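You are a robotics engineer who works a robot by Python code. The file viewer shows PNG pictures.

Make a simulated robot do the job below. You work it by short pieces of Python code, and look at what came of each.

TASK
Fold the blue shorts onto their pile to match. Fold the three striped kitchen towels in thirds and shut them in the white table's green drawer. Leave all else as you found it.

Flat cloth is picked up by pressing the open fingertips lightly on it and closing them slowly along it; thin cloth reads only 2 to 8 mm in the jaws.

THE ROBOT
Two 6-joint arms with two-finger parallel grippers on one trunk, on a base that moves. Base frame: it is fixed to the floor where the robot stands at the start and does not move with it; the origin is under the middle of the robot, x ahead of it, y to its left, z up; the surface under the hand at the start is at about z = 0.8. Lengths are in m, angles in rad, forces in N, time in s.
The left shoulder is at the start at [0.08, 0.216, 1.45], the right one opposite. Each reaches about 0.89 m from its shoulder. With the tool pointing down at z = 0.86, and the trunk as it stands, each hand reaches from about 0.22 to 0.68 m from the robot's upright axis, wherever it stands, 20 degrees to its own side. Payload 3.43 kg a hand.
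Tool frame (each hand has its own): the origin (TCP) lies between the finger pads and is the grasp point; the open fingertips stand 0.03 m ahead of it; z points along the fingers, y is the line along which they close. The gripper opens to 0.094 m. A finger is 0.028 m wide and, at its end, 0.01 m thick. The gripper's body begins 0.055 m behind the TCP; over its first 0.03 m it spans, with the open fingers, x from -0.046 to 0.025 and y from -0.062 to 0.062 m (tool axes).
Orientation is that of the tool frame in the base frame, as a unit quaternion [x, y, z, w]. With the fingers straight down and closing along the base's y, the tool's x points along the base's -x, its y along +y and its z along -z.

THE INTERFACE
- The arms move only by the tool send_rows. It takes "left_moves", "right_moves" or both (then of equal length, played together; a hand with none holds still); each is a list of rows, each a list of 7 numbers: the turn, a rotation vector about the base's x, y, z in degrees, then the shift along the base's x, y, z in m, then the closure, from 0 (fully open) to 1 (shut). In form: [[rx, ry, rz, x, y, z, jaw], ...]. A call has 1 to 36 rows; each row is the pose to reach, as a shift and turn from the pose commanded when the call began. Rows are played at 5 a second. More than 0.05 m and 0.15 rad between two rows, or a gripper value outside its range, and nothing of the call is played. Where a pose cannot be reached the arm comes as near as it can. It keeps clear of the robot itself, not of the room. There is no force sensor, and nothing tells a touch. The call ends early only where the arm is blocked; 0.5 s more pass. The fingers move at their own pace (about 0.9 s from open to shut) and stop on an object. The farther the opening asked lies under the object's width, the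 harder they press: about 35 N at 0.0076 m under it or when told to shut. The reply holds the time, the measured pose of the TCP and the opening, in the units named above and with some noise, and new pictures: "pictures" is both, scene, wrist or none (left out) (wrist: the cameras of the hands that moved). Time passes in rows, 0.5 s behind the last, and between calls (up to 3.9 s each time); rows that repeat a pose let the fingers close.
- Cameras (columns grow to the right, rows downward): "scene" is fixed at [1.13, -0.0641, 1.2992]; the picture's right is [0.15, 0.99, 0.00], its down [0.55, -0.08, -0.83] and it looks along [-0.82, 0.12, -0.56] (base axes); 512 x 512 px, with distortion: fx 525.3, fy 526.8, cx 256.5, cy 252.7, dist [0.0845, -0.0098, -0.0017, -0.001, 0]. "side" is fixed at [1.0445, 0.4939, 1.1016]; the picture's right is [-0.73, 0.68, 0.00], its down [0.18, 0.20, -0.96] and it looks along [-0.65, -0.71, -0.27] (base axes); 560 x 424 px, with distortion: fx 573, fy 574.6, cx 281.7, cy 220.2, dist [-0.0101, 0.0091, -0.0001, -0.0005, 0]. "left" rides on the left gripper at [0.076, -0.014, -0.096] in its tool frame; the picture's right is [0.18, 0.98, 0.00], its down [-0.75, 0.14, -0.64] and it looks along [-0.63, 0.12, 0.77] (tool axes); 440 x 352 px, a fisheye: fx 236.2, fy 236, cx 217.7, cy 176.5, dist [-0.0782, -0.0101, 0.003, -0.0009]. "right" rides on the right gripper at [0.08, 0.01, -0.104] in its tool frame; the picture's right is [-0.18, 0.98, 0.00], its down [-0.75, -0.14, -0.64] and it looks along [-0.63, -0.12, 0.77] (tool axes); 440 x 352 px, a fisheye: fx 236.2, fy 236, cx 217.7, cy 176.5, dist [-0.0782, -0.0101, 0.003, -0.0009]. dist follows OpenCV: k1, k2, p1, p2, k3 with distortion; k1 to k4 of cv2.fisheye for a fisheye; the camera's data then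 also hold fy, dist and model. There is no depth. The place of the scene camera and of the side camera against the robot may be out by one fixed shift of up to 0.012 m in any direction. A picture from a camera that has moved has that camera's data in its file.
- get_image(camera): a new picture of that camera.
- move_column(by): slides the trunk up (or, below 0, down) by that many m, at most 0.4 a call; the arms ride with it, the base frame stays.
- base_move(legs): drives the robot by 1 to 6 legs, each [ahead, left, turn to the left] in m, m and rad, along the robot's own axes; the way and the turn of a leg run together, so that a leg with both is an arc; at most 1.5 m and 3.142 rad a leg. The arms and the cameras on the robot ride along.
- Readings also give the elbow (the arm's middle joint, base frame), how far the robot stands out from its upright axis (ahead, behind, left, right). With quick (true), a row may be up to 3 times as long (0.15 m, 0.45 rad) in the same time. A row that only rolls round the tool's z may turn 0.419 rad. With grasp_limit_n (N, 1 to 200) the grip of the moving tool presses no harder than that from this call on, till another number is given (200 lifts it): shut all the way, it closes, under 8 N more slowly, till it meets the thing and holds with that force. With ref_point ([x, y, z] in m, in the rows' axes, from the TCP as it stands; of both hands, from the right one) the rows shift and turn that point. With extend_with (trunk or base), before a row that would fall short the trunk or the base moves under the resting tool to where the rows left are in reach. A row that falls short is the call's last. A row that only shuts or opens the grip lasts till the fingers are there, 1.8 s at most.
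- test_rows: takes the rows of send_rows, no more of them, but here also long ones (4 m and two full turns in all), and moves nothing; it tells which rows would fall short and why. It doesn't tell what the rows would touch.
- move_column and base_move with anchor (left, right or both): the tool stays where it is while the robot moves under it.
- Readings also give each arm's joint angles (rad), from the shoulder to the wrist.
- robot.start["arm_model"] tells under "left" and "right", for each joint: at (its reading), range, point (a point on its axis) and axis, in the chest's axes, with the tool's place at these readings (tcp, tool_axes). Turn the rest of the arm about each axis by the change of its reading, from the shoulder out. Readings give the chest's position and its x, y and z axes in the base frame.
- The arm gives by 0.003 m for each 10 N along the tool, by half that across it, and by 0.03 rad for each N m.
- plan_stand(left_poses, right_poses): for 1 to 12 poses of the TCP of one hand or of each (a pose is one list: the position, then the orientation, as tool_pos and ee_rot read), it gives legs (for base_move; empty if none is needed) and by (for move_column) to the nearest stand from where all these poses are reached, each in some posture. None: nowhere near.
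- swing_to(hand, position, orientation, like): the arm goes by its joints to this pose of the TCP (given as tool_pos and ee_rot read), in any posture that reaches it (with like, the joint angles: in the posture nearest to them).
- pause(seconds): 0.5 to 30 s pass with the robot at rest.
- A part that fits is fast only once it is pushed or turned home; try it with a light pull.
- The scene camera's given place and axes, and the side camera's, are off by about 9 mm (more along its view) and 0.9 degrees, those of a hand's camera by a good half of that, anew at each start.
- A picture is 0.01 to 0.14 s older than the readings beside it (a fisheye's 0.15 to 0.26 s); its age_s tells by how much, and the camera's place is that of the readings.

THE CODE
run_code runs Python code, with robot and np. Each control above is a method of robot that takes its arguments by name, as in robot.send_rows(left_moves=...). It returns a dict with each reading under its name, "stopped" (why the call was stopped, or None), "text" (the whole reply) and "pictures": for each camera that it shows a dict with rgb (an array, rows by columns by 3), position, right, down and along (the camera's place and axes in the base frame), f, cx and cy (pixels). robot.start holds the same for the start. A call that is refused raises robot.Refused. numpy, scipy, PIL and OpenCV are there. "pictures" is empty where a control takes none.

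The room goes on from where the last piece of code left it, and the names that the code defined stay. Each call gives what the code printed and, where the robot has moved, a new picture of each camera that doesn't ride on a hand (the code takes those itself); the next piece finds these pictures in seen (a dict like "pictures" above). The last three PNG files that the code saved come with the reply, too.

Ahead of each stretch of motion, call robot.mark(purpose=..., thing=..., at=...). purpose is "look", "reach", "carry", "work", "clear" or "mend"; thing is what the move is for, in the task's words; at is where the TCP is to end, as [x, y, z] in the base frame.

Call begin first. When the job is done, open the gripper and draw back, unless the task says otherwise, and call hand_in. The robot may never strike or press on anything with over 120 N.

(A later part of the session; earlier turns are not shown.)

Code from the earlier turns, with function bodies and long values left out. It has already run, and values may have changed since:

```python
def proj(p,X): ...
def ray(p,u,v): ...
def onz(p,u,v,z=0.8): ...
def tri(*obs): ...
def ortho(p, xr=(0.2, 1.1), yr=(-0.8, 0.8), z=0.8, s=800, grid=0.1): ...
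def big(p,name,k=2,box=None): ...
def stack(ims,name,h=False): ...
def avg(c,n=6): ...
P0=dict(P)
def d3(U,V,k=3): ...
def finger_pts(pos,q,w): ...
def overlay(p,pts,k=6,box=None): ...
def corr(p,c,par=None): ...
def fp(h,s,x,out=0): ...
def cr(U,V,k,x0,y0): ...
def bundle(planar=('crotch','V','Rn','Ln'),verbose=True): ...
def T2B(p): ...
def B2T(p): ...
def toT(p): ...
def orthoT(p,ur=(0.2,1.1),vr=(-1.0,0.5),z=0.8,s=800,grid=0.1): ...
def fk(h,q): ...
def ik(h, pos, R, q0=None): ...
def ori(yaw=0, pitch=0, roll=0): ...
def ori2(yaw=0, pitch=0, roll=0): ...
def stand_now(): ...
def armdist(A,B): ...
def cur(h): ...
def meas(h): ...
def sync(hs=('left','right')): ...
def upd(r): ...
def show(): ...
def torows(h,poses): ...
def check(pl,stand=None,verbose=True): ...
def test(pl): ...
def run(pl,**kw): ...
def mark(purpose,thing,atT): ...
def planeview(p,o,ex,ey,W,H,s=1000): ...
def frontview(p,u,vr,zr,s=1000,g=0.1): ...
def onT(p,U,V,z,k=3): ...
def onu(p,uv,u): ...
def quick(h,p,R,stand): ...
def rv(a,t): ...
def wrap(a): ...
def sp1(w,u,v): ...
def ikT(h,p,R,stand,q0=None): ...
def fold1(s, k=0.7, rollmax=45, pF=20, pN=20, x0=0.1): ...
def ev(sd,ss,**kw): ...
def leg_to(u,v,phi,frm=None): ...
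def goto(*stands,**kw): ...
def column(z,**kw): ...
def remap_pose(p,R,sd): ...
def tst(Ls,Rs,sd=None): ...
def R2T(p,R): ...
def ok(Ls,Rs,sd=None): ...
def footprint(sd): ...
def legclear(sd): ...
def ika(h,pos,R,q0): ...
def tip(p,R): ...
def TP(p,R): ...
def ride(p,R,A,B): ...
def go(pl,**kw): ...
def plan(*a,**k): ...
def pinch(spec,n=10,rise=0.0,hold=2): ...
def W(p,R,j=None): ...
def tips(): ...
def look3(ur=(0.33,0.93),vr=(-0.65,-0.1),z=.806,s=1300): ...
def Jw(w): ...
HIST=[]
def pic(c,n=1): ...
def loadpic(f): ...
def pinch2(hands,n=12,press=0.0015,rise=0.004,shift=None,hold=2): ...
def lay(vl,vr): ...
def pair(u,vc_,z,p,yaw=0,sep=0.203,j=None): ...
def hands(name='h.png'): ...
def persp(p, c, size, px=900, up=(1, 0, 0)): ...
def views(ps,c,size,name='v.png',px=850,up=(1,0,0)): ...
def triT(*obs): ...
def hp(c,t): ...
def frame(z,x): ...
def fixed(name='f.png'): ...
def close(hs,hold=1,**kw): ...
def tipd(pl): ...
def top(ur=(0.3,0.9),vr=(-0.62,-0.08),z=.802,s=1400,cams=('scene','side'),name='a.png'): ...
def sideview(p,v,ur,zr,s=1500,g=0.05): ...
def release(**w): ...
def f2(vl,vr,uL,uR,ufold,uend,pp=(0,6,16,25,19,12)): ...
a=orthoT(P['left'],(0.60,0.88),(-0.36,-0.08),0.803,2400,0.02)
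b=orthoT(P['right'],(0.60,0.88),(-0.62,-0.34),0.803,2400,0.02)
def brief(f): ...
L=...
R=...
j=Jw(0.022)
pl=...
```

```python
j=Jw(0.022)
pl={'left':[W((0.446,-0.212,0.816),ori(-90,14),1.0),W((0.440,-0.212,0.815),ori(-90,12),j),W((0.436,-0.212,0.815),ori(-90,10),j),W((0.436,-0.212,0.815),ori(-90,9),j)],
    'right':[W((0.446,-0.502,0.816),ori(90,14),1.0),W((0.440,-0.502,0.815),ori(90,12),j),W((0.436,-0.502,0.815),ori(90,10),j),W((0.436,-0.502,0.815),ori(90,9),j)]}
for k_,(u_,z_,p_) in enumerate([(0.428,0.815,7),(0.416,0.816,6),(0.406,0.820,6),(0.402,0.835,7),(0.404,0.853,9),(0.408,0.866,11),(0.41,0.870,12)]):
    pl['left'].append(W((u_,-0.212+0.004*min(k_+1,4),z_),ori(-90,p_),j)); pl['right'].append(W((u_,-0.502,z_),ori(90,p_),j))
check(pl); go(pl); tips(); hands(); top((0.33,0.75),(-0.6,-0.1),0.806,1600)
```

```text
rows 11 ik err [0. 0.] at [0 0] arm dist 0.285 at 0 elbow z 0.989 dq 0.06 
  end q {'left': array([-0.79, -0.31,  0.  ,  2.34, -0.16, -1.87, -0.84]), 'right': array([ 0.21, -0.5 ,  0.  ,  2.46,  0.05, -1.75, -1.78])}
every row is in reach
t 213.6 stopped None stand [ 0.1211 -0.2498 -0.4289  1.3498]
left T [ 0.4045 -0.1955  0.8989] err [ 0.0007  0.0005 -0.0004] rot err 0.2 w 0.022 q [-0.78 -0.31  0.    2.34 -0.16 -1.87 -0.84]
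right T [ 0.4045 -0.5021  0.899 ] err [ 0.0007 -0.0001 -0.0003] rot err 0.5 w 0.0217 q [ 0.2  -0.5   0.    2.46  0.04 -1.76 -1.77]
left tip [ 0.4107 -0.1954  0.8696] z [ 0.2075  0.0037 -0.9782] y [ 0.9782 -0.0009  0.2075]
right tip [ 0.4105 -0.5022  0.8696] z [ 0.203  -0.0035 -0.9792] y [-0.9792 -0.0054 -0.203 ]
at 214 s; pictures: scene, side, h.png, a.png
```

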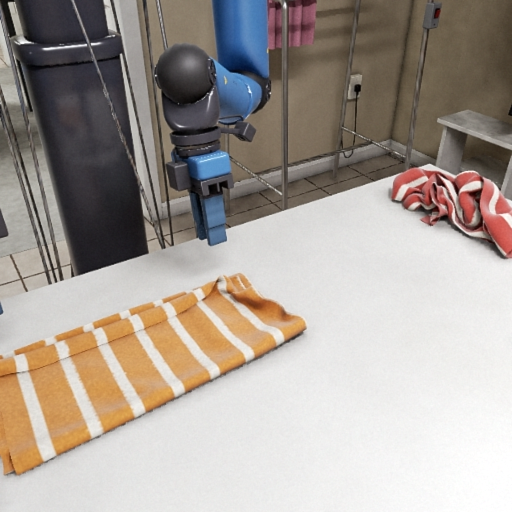

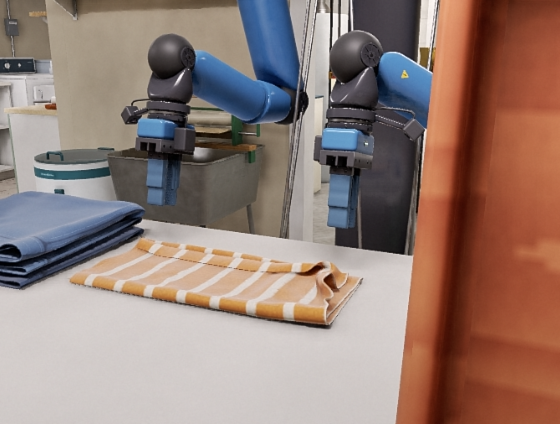

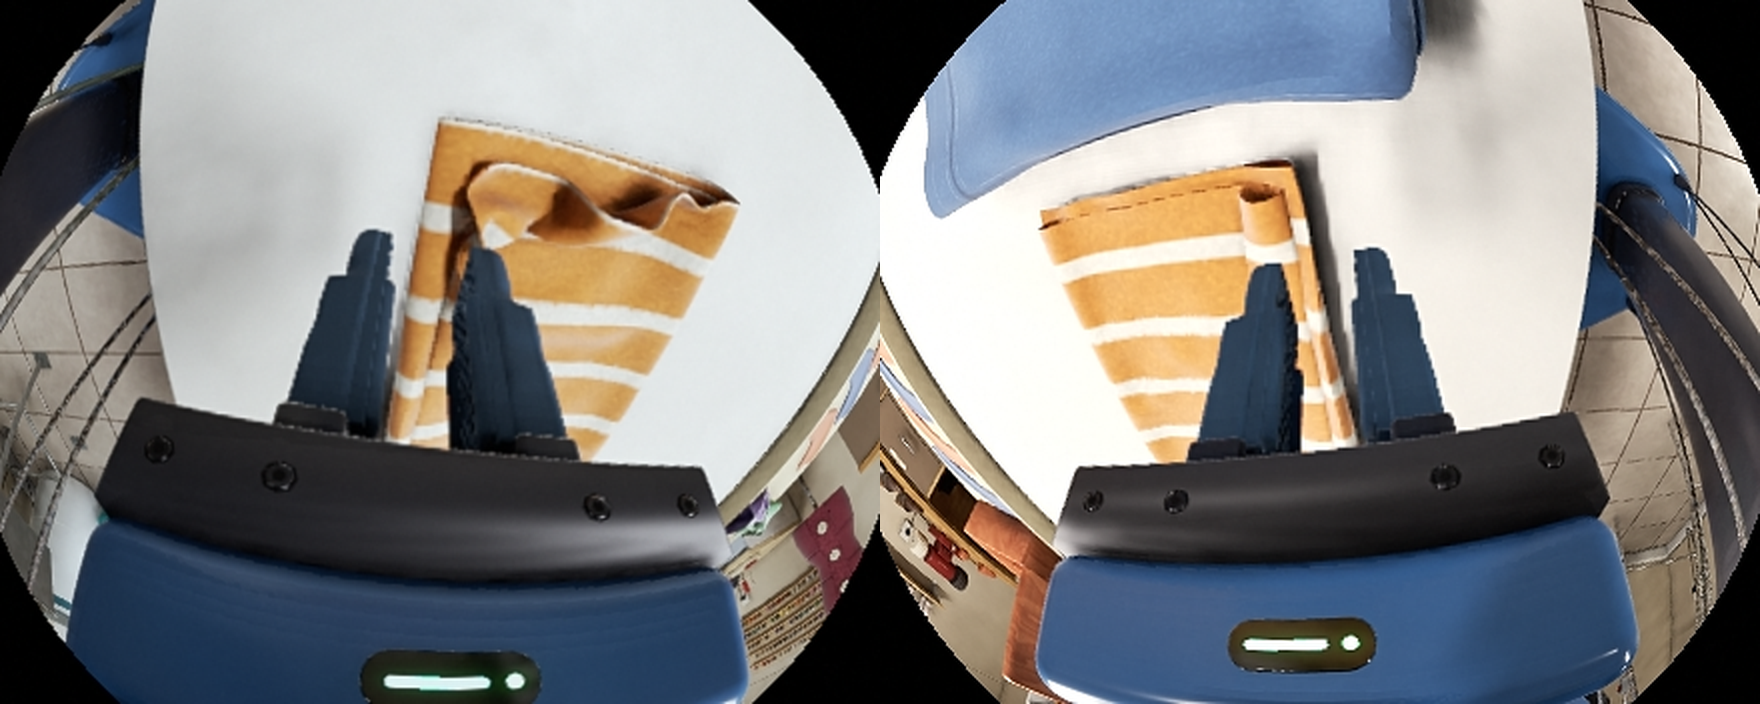

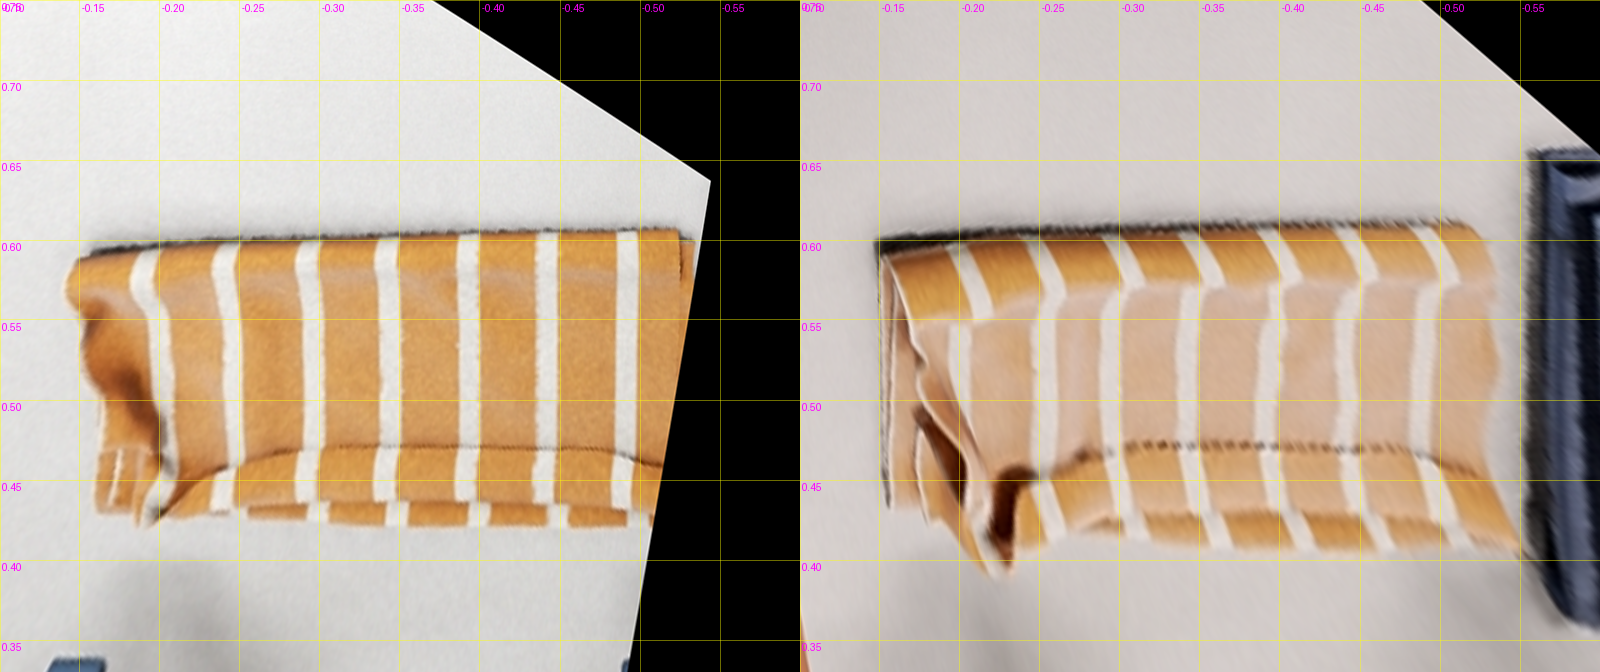

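```python
ps=[pic('scene',4),pic('side',4),pic('left',4),pic('right',4)]
VL=views(ps[:3],(0.48,-0.195,0.815),0.16,'v.png',px=620,up=(0,0,1))
VR=views([ps[0],ps[1],ps[3]],(0.46,-0.49,0.815),0.14,'v2.png',px=620,up=(0,0,1))
a=orthoT(ps[2],(0.38,0.64),(-0.34,-0.10),0.812,2800,0.02); b=orthoT(ps[3],(0.38,0.64),(-0.58,-0.34),0.812,2800,0.02)
stack([a,b],'a.png',True)
```

```text
Traceback (most recent call last):
  File "code94", line 2, in <module>
    VL=views(ps[:3],(0.48,-0.195,0.815),0.16,'v.png',px=620,up=(0,0,1))
  File "code54", line 17, in views
    stack(ims,name,True); V[name]=vs; return vs
                          ~^^^^^^
TypeError: list indices must be integers or slices, not str
at 214 s; pictures: v.png
```

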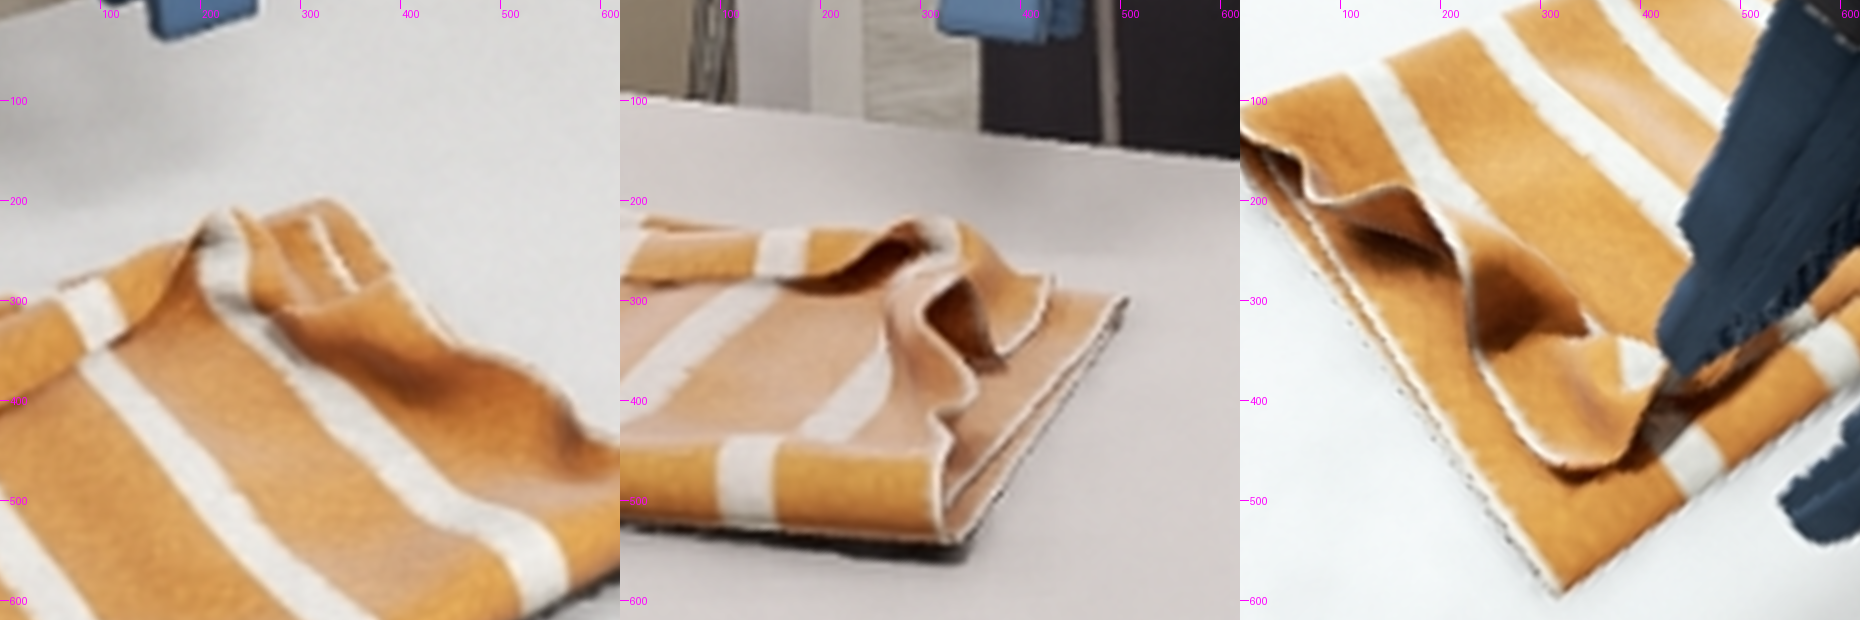

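```python
V={}
VL=views(ps[:3],(0.48,-0.195,0.815),0.16,'v.png',px=620,up=(0,0,1))
VR=views([ps[0],ps[1],ps[3]],(0.46,-0.49,0.815),0.14,'v2.png',px=620,up=(0,0,1))
a=orthoT(ps[2],(0.38,0.64),(-0.34,-0.10),0.812,2800,0.02); b=orthoT(ps[3],(0.38,0.64),(-0.58,-0.34),0.812,2800,0.02)
stack([a,b],'a.png',True)
print('corner',triT((VL[0],316,215),(VL[1],430,277)))
print('arch top',triT((VL[0],228,210),(VL[1],305,220)))
print('near-left',triT((VL[0],328,199),(VL[1],508,298),(VL[2],322,597)))
```

```text
corner (array([ 0.4445, -0.1732,  0.814 ]), [0.0002, 0.0002])
arch top (array([ 0.4532, -0.2046,  0.8308]), [0.0018, 0.0018])
near-left (array([ 0.4222, -0.1576,  0.8007]), [0.0011, 0.0008, 0.0006])
at 214 s; pictures: v.png, v2.png, a.png
```

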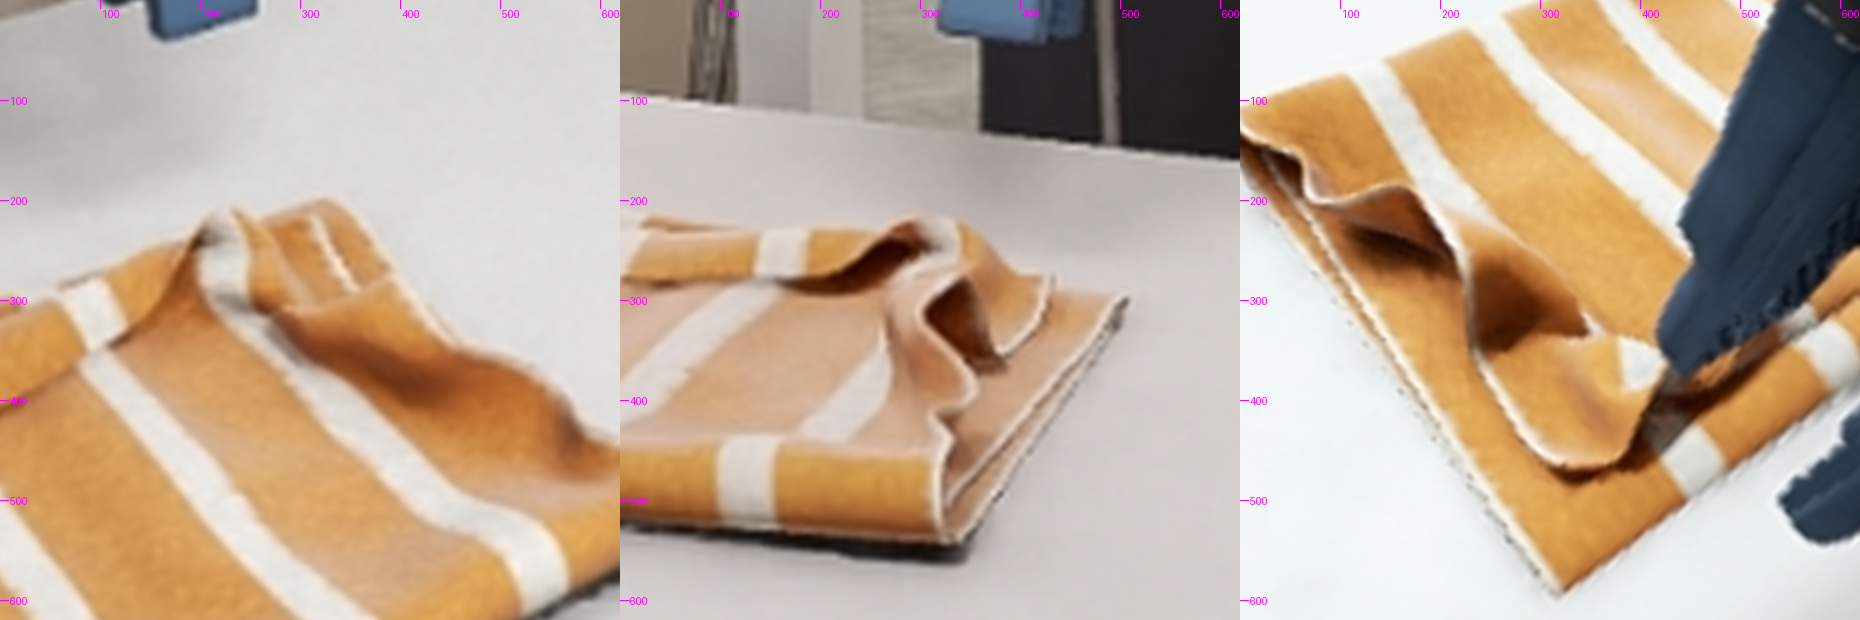

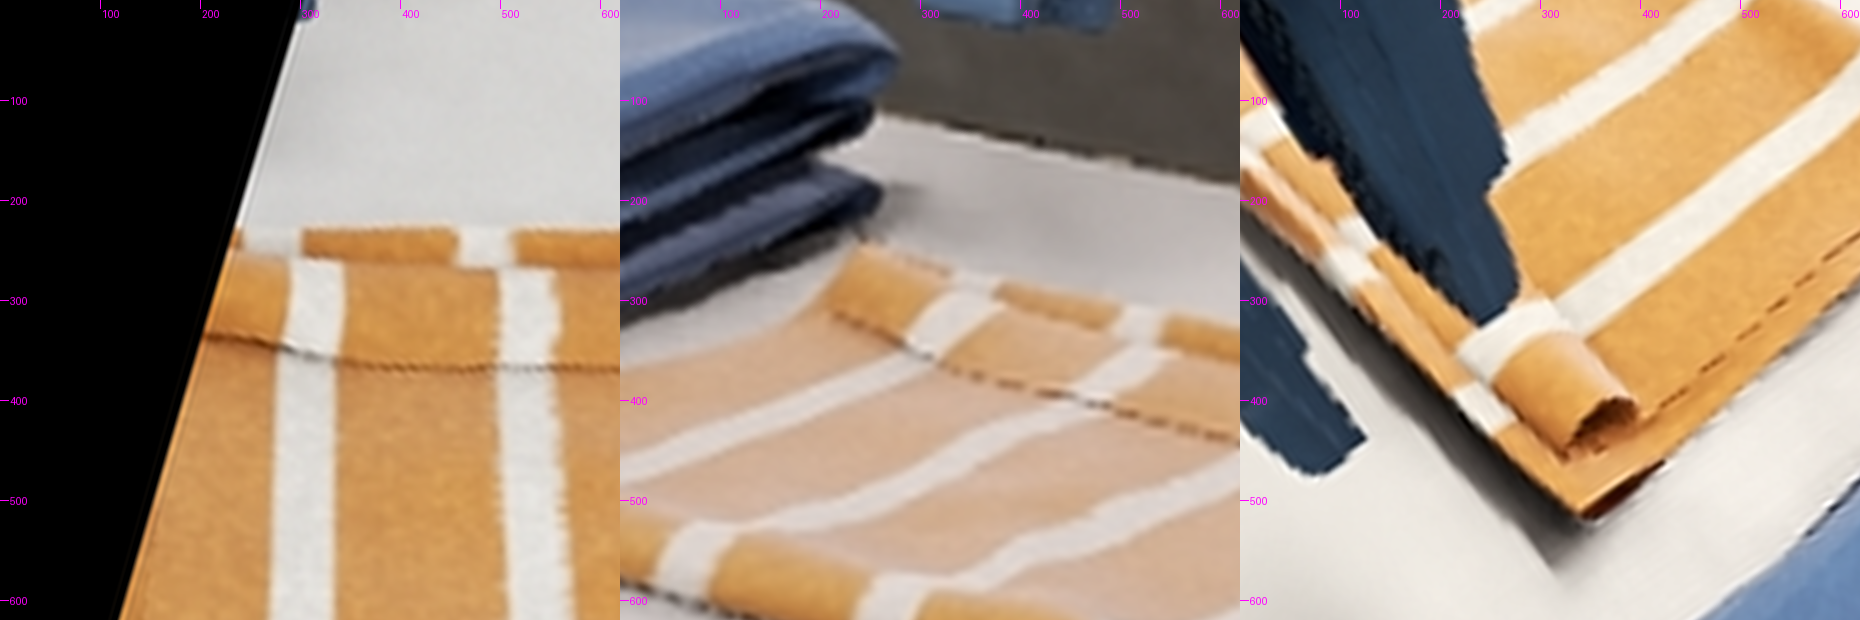

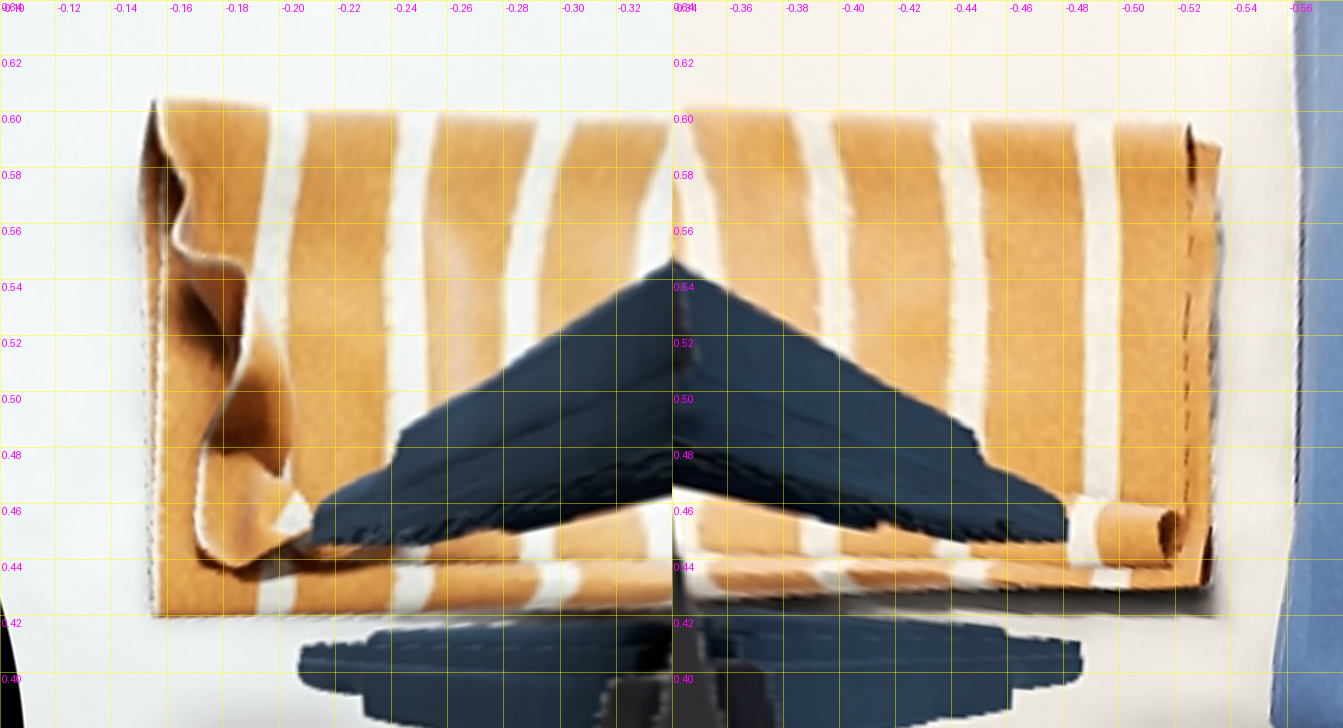

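```python
mark('mend','orange kitchen towel',(0.42,-0.24,0.84))
L=[W((0.50,-0.232,0.868),ori(-35,8),Jw(0.07)),W((0.545,-0.244,0.845),ori(0,0),0.0),W((0.535,-0.244,0.8125),ori(0,0),0.0)]
R=[W((0.47,-0.460,0.868),ori(35,8),Jw(0.07)),W((0.51,-0.444,0.845),ori(0,0),0.0),W((0.503,-0.444,0.8115),ori(0,0),0.0)]
pl=plan(L=L,R=R,v=0.12,w=0.7)
L2_=[W((0.50,-0.243,0.8092),ori(0,0),0.0),W((0.418,-0.238,0.8085),ori(0,0),0.0)]
R2_=[W((0.485,-0.444,0.8088),ori(0,0),0.0),W((0.425,-0.444,0.8088),ori(0,0),0.0)]
check(pl); 
print(tst([(*a[:2],0.) for a in L+L2_],[(*a[:2],0.) for a in R+R2_]))
go(pl); tips(); hands()
```

```text
rows 16 ik err [0. 0.] at [0 0] arm dist 0.203 at 15 elbow z 0.986 dq 0.17 
  end q {'left': array([-0.55,  0.11,  0.  ,  1.74,  0.  , -1.85,  0.56]), 'right': array([-0.08, -0.13,  0.  ,  2.  , -0.  , -1.88,  0.07])}
every row is in reach
every row is in reach
t 217.3 stopped None stand [ 0.1211 -0.2498 -0.4289  1.3498]
left T [ 0.536  -0.2436  0.8423] err [ 0.001   0.0004 -0.0002] rot err 0.2 w 0.0939 q [-0.55  0.11  0.    1.74  0.   -1.86  0.56]
right T [ 0.5044 -0.4439  0.8408] err [ 0.0014  0.0001 -0.0007] rot err 0.2 w 0.0939 q [-0.08 -0.13  0.    2.01  0.   -1.87  0.07]
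left tip [ 0.536  -0.2436  0.8123] z [-0.002   0.0004 -1.    ] y [-0.0031  1.      0.0004]
right tip [ 0.5045 -0.4439  0.8108] z [ 0.0024  0.0016 -1.    ] y [-0.0012  1.      0.0016]
at 217 s; pictures: scene, side, h.png
```

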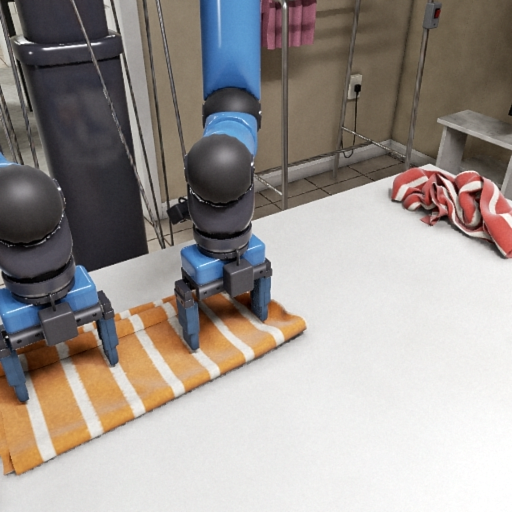

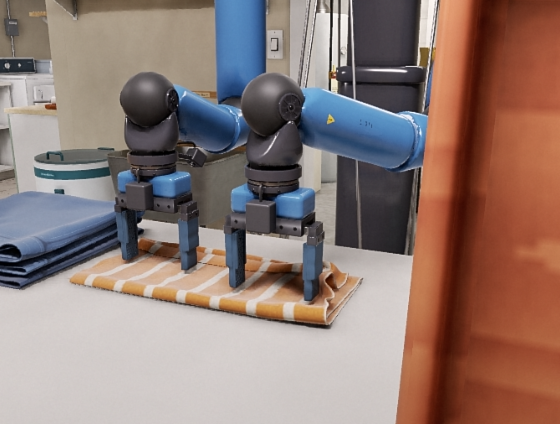

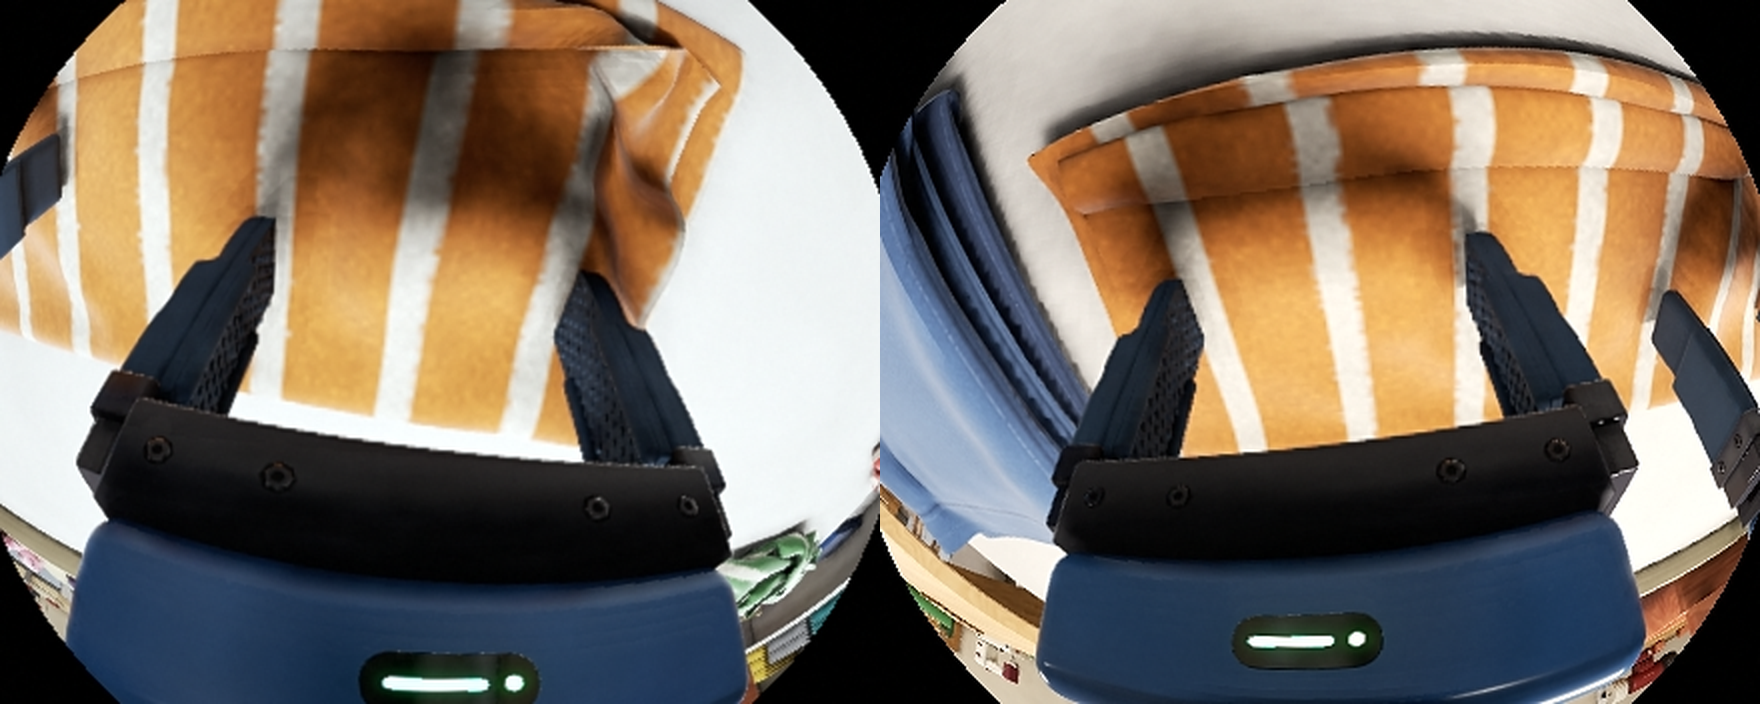

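```python
L2_=[W((0.50,-0.243,0.8082),ori(0,0),0.0),W((0.422,-0.238,0.8078),ori(0,0),0.0)]
R2_=[W((0.485,-0.444,0.8082),ori(0,0),0.0),W((0.428,-0.444,0.8084),ori(0,0),0.0)]
go(plan(L=L2_,R=R2_,v=0.06)); tips(); hands(); top((0.33,0.75),(-0.6,-0.1),0.806,1600)
```

```text
every row is in reach
t 220.3 stopped None stand [ 0.1211 -0.2498 -0.4289  1.3498]
left T [ 0.4226 -0.2379  0.8373] err [ 0.0006  0.0001 -0.0005] rot err 0.2 w 0.0939 q [-0.74 -0.15  0.    2.01  0.   -1.86  0.74]
right T [ 0.4289 -0.4436  0.8379] err [ 0.0009  0.0004 -0.0005] rot err 0.2 w 0.0939 q [-0.11 -0.35  0.    2.18  0.   -1.83  0.1 ]
left tip [ 0.4226 -0.2379  0.8073] z [-0.0004 -0.002  -1.    ] y [-0.0031  1.     -0.002 ]
right tip [ 0.4289 -0.4435  0.8079] z [ 0.0024  0.0016 -1.    ] y [-0.0031  1.      0.0016]
at 220 s; pictures: scene, side, h.png, a.png
```

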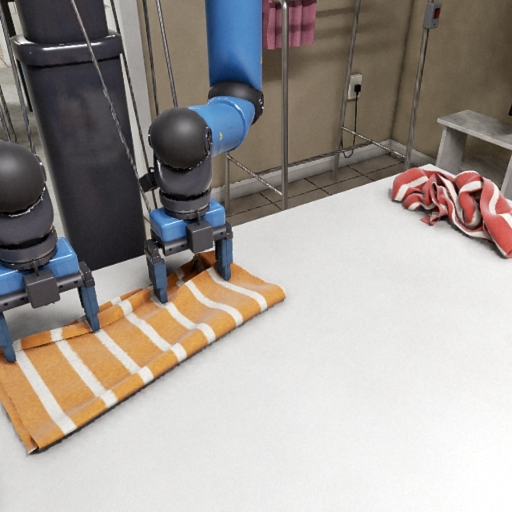

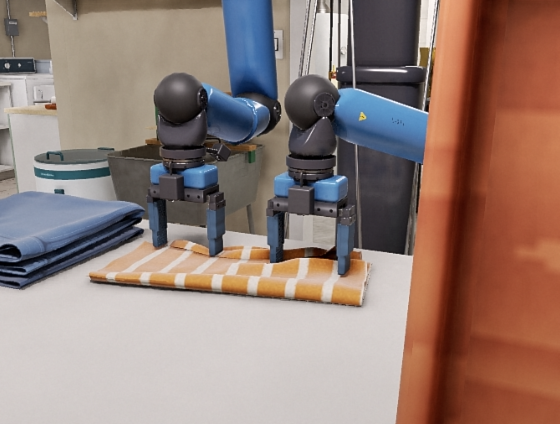

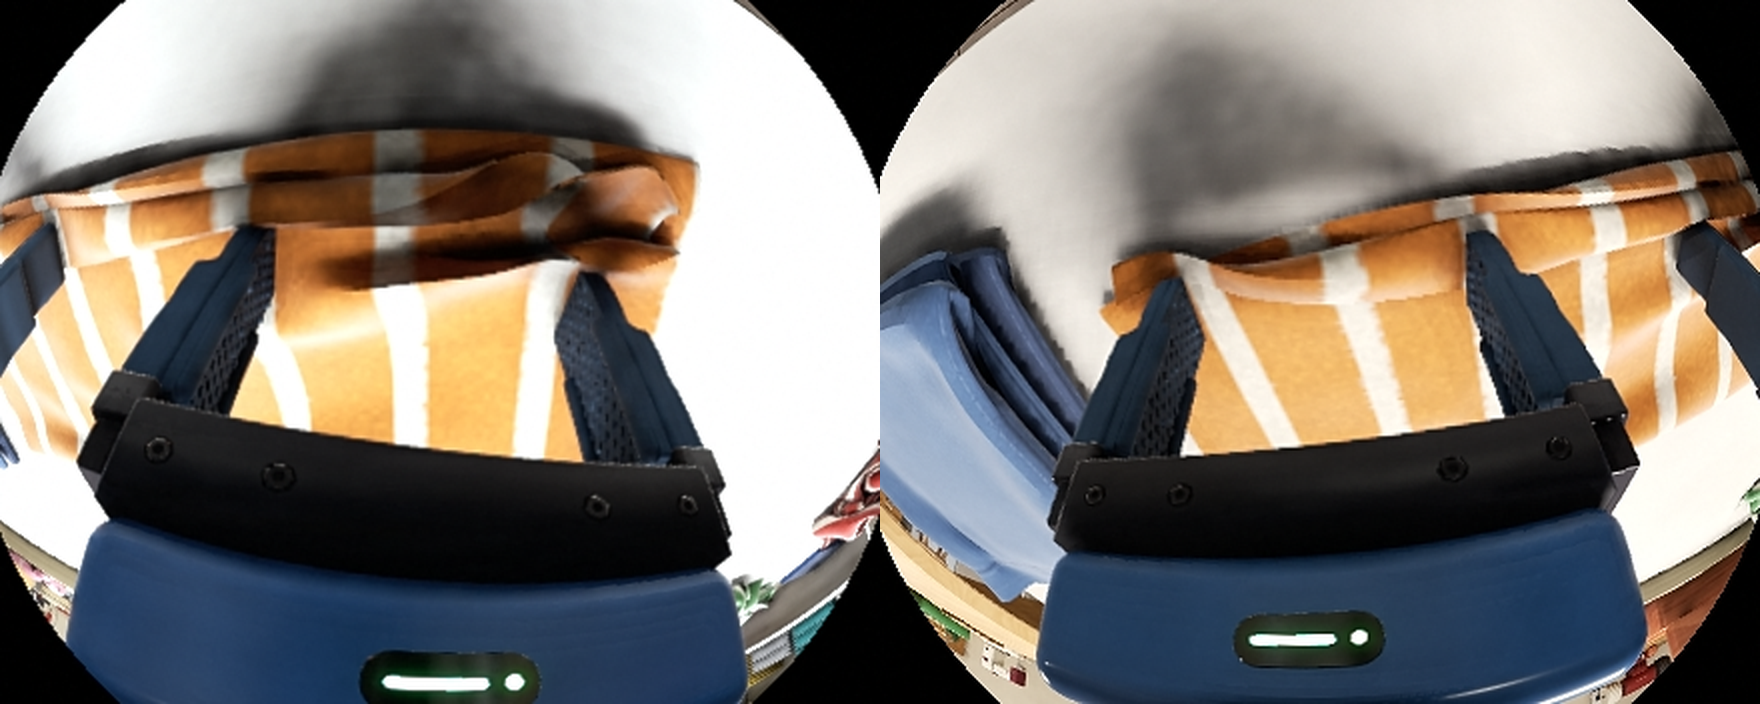

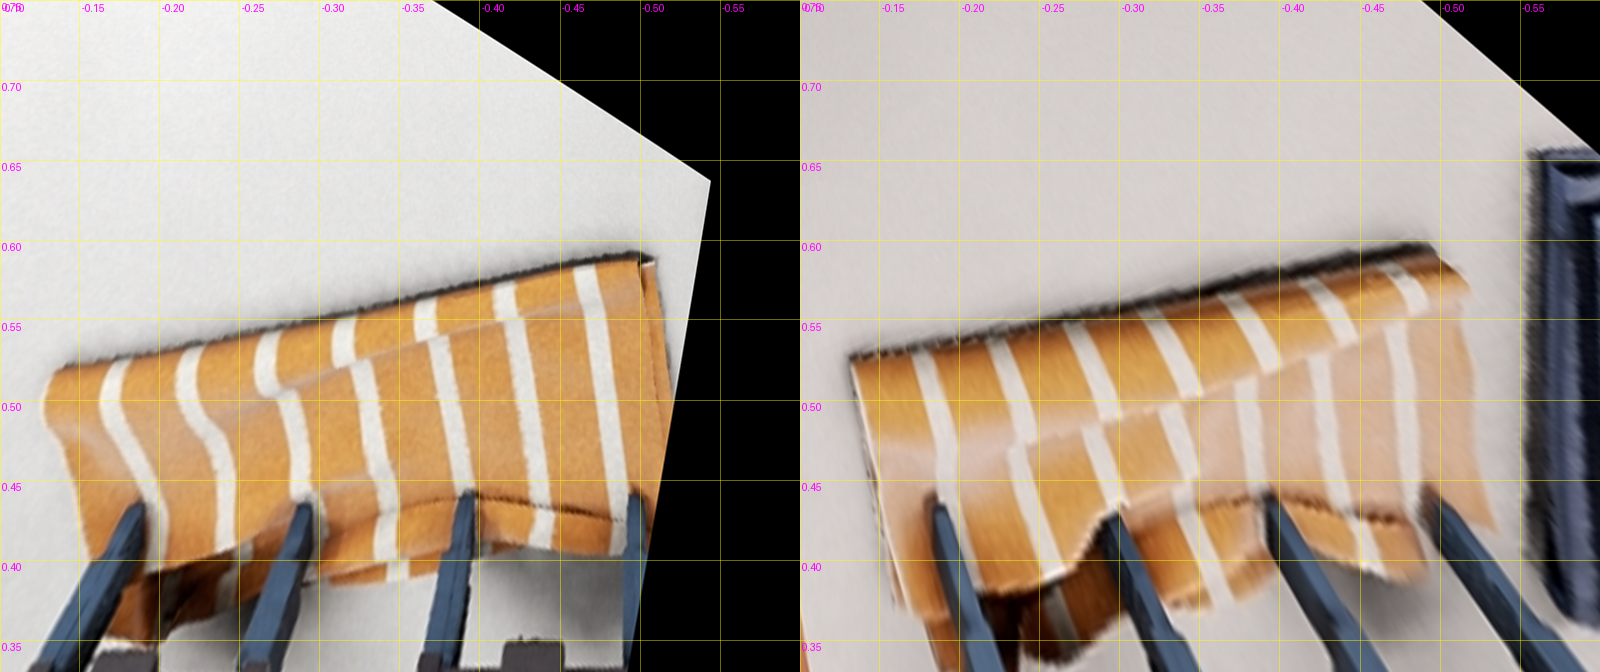

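```python
mark('mend','orange kitchen towel',(0.44,-0.22,0.91))
L=[W((0.424,-0.238,0.84),ori(0,4),0.0),W((0.445,-0.215,0.885),ori(-20,14),Jw(0.06))]
R=[W((0.430,-0.444,0.84),ori(0,4),0.0),W((0.450,-0.470,0.885),ori(20,14),Jw(0.06))]
go(plan(L=L,R=R,v=0.10)); tips(); hands(); top((0.28,0.70),(-0.6,-0.1),0.806,1600)
ps=[pic('scene',4),pic('side',4),pic('left',4),pic('right',4)]
a=orthoT(ps[2],(0.30,0.62),(-0.36,-0.08),0.810,2600,0.02); b=orthoT(ps[3],(0.30,0.62),(-0.58,-0.30),0.810,2600,0.02)
stack([a,b],'b.png',True)
```

```text
every row is in reach
t 222.3 stopped None stand [ 0.1211 -0.2498 -0.4289  1.3498]
left T [ 0.4387 -0.2149  0.9139] err [ 0.001   0.0001 -0.0002] rot err 0.3 w 0.0597 q [-0.76 -0.2   0.    2.29 -0.17 -1.91  0.34]
right T [ 0.4438 -0.47    0.9134] err [ 0.0011 -0.     -0.0007] rot err 0.3 w 0.0597 q [ 0.   -0.4   0.    2.44 -0.   -1.8  -0.36]
left tip [ 0.4459 -0.2151  0.8848] z [ 0.2394 -0.0049 -0.9709] y [0.3345 0.9392 0.0777]
right tip [ 0.4511 -0.4702  0.8843] z [ 0.2421 -0.0046 -0.9702] y [-0.3296  0.9401 -0.0867]
at 222 s; pictures: scene, side, h.png, a.png, b.png
```

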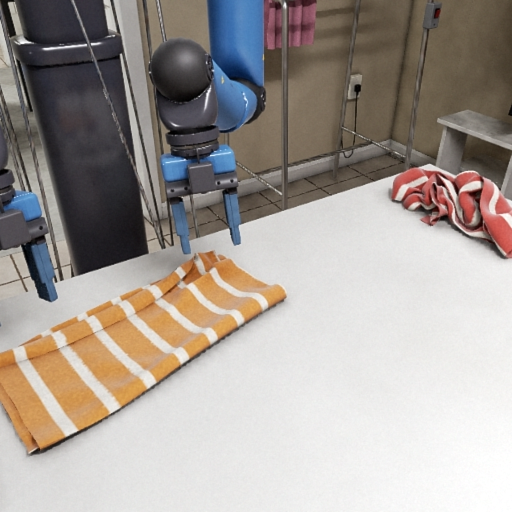

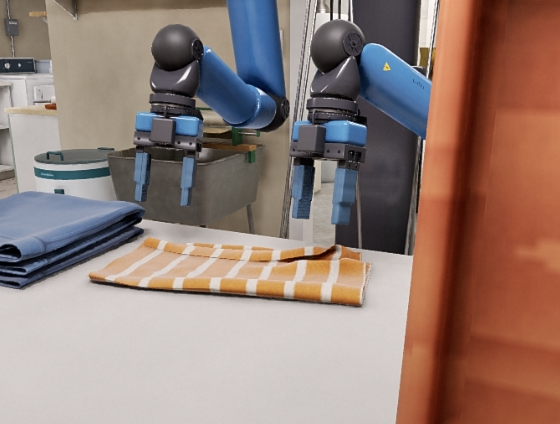

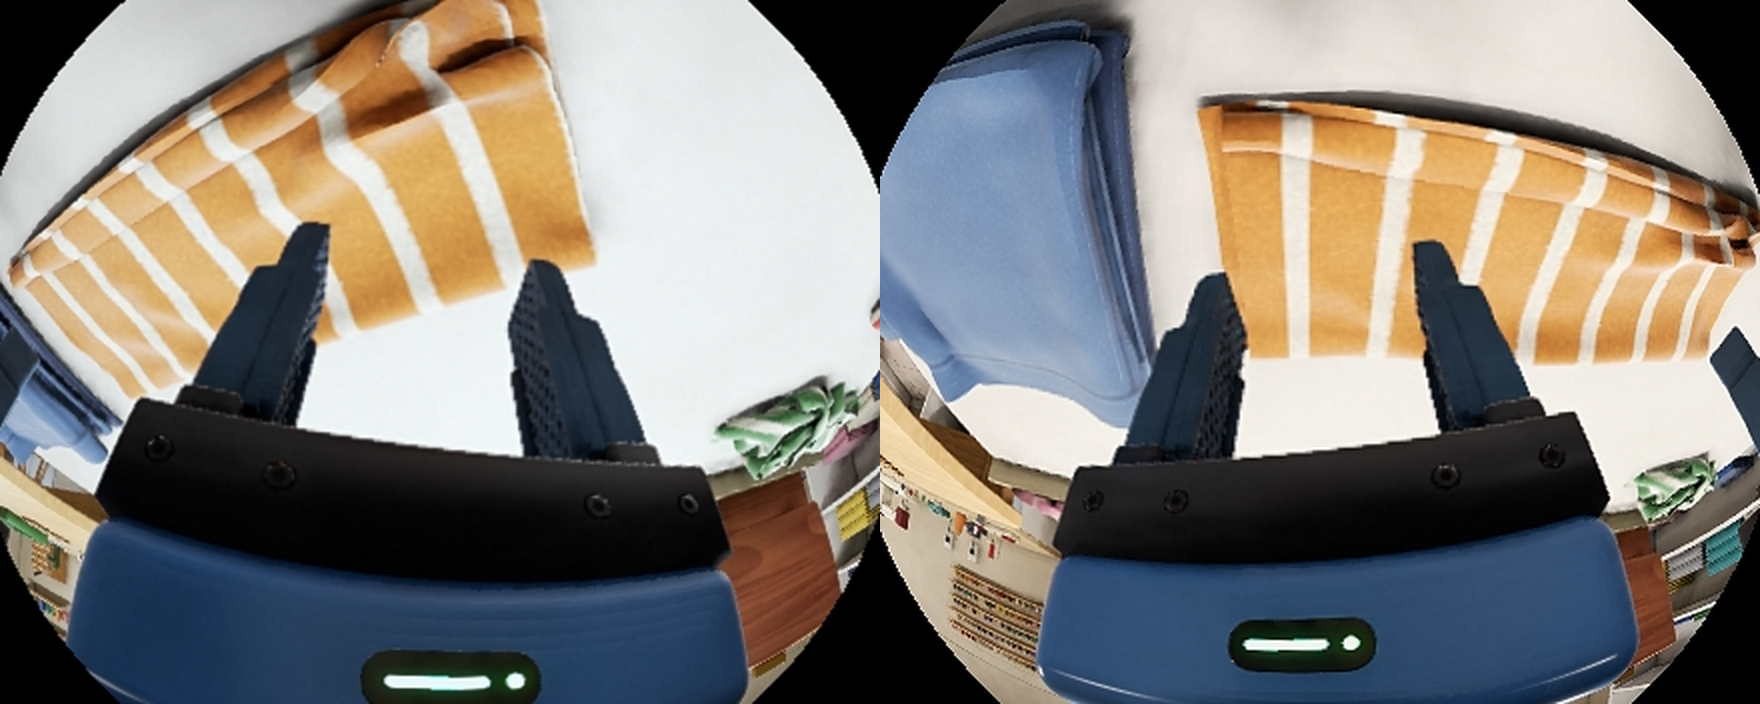

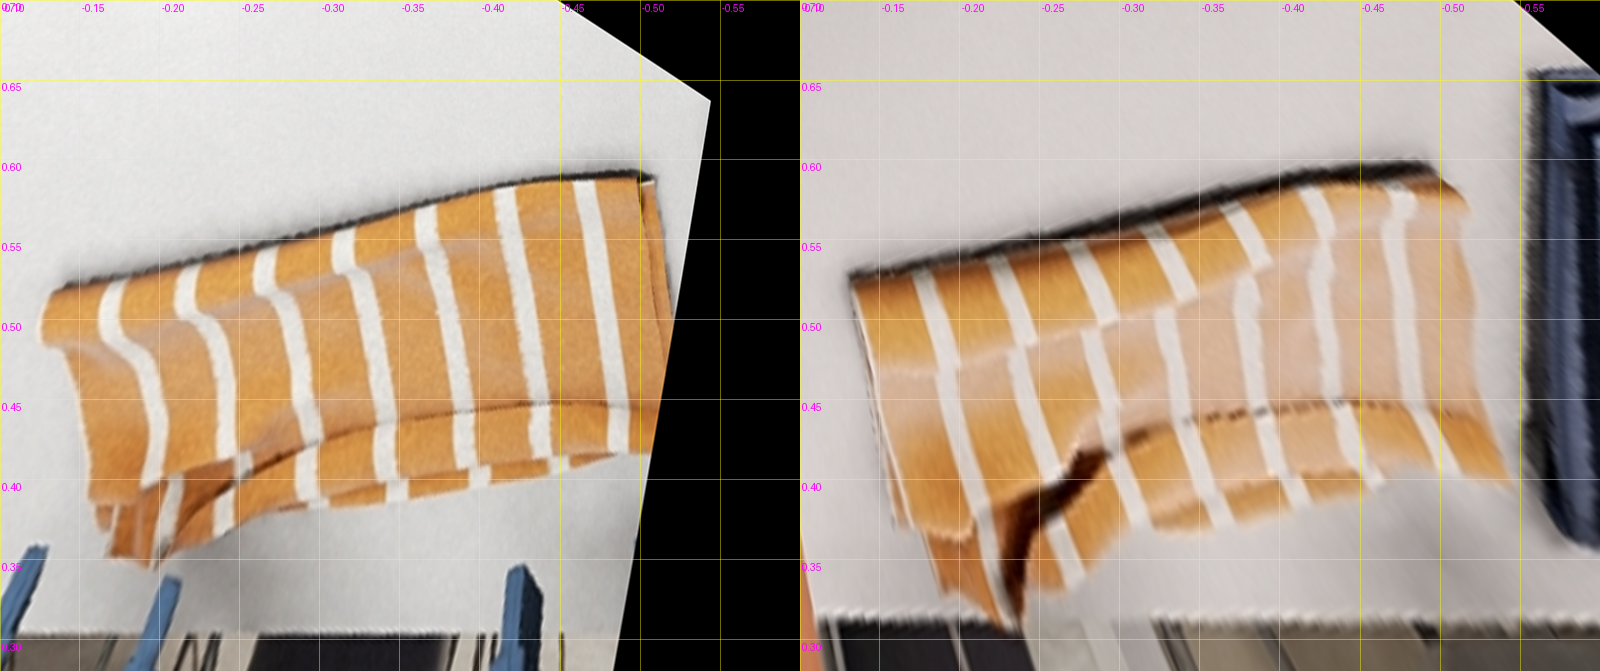

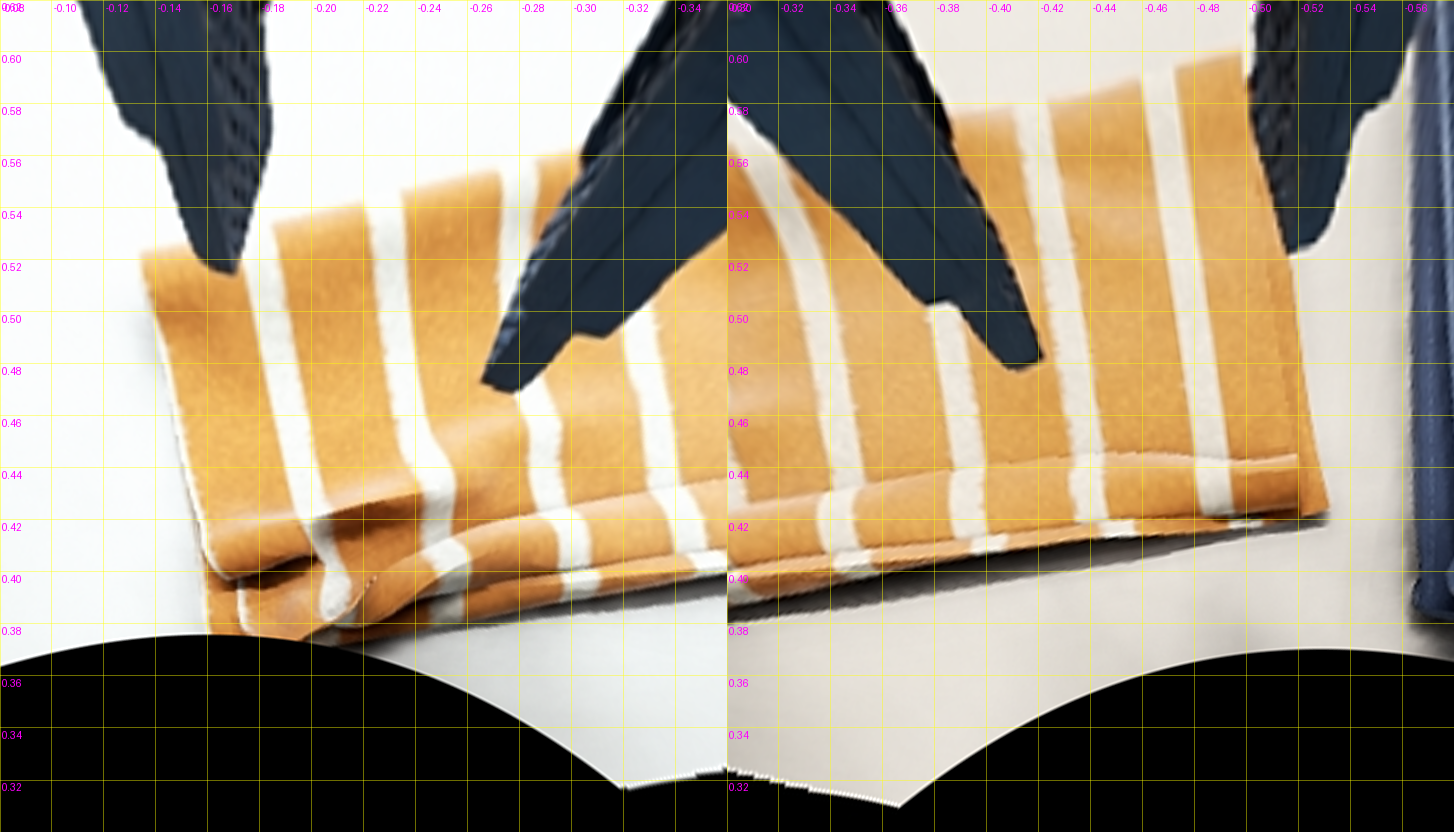

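```python
ps=[pic('scene',6),pic('left',4)]
VV=views([ps[0],P0['scene'] if isinstance(P0,dict) else ps[0]],(0.50,0.30,0.82),0.40,'v.png',px=900,up=(0,0,1))
stack([orthoT(ps[0],(0.28,0.80),(-0.2,0.45),0.81,1500,0.05)],'a.png')
print([(i,h_[0],h_[1]) if isinstance(h_,tuple) else (i,type(h_)) for i,h_ in enumerate(HIST)][:60])
```

```text
[(0, <class 'dict'>), (1, <class 'dict'>), (2, <class 'dict'>), (3, <class 'dict'>), (4, <class 'dict'>), (5, <class 'dict'>), (6, <class 'dict'>), (7, <class 'dict'>), (8, <class 'dict'>), (9, <class 'dict'>), (10, <class 'dict'>), (11, <class 'dict'>), (12, <class 'dict'>), (13, <class 'dict'>), (14, <class 'dict'>), (15, <class 'dict'>), (16, <class 'dict'>), (17, <class 'dict'>), (18, <class 'dict'>), (19, <class 'dict'>), (20, <class 'dict'>), (21, <class 'dict'>), (22, <class 'dict'>), (23, <class 'dict'>), (24, <class 'dict'>), (25, <class 'dict'>), (26, <class 'dict'>), (27, <class 'dict'>), (28, <class 'dict'>), (29, <class 'dict'>), (30, <class 'dict'>), (31, <class 'dict'>), (32, <class 'dict'>), (33, <class 'dict'>), (34, <class 'dict'>), (35, <class 'dict'>), (36, <class 'dict'>), (37, <class 'dict'>), (38, <class 'dict'>), (39, <class 'dict'>), (40, <class 'dict'>), (41, <class 'dict'>), (42, <class 'dict'>), (43, <class 'dict'>), (44, <class 'dict'>), (45, <class 'dict'>), (46, <class 'dict'>), (47, <class 'dict'>), (48, <class 'dict'>), (49, <class 'dict'>), (50, <class 'dict'>), (51, <class 'dict'>), (52, <class 'dict'>), (53, <class 'dict'>), (54, <class 'dict'>), (55, <class 'dict'>), (56, <class 'dict'>), (57, <class 'dict'>), (58, <class 'dict'>), (59, <class 'dict'>)]
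at 222 s; pictures: v.png, a.png
```

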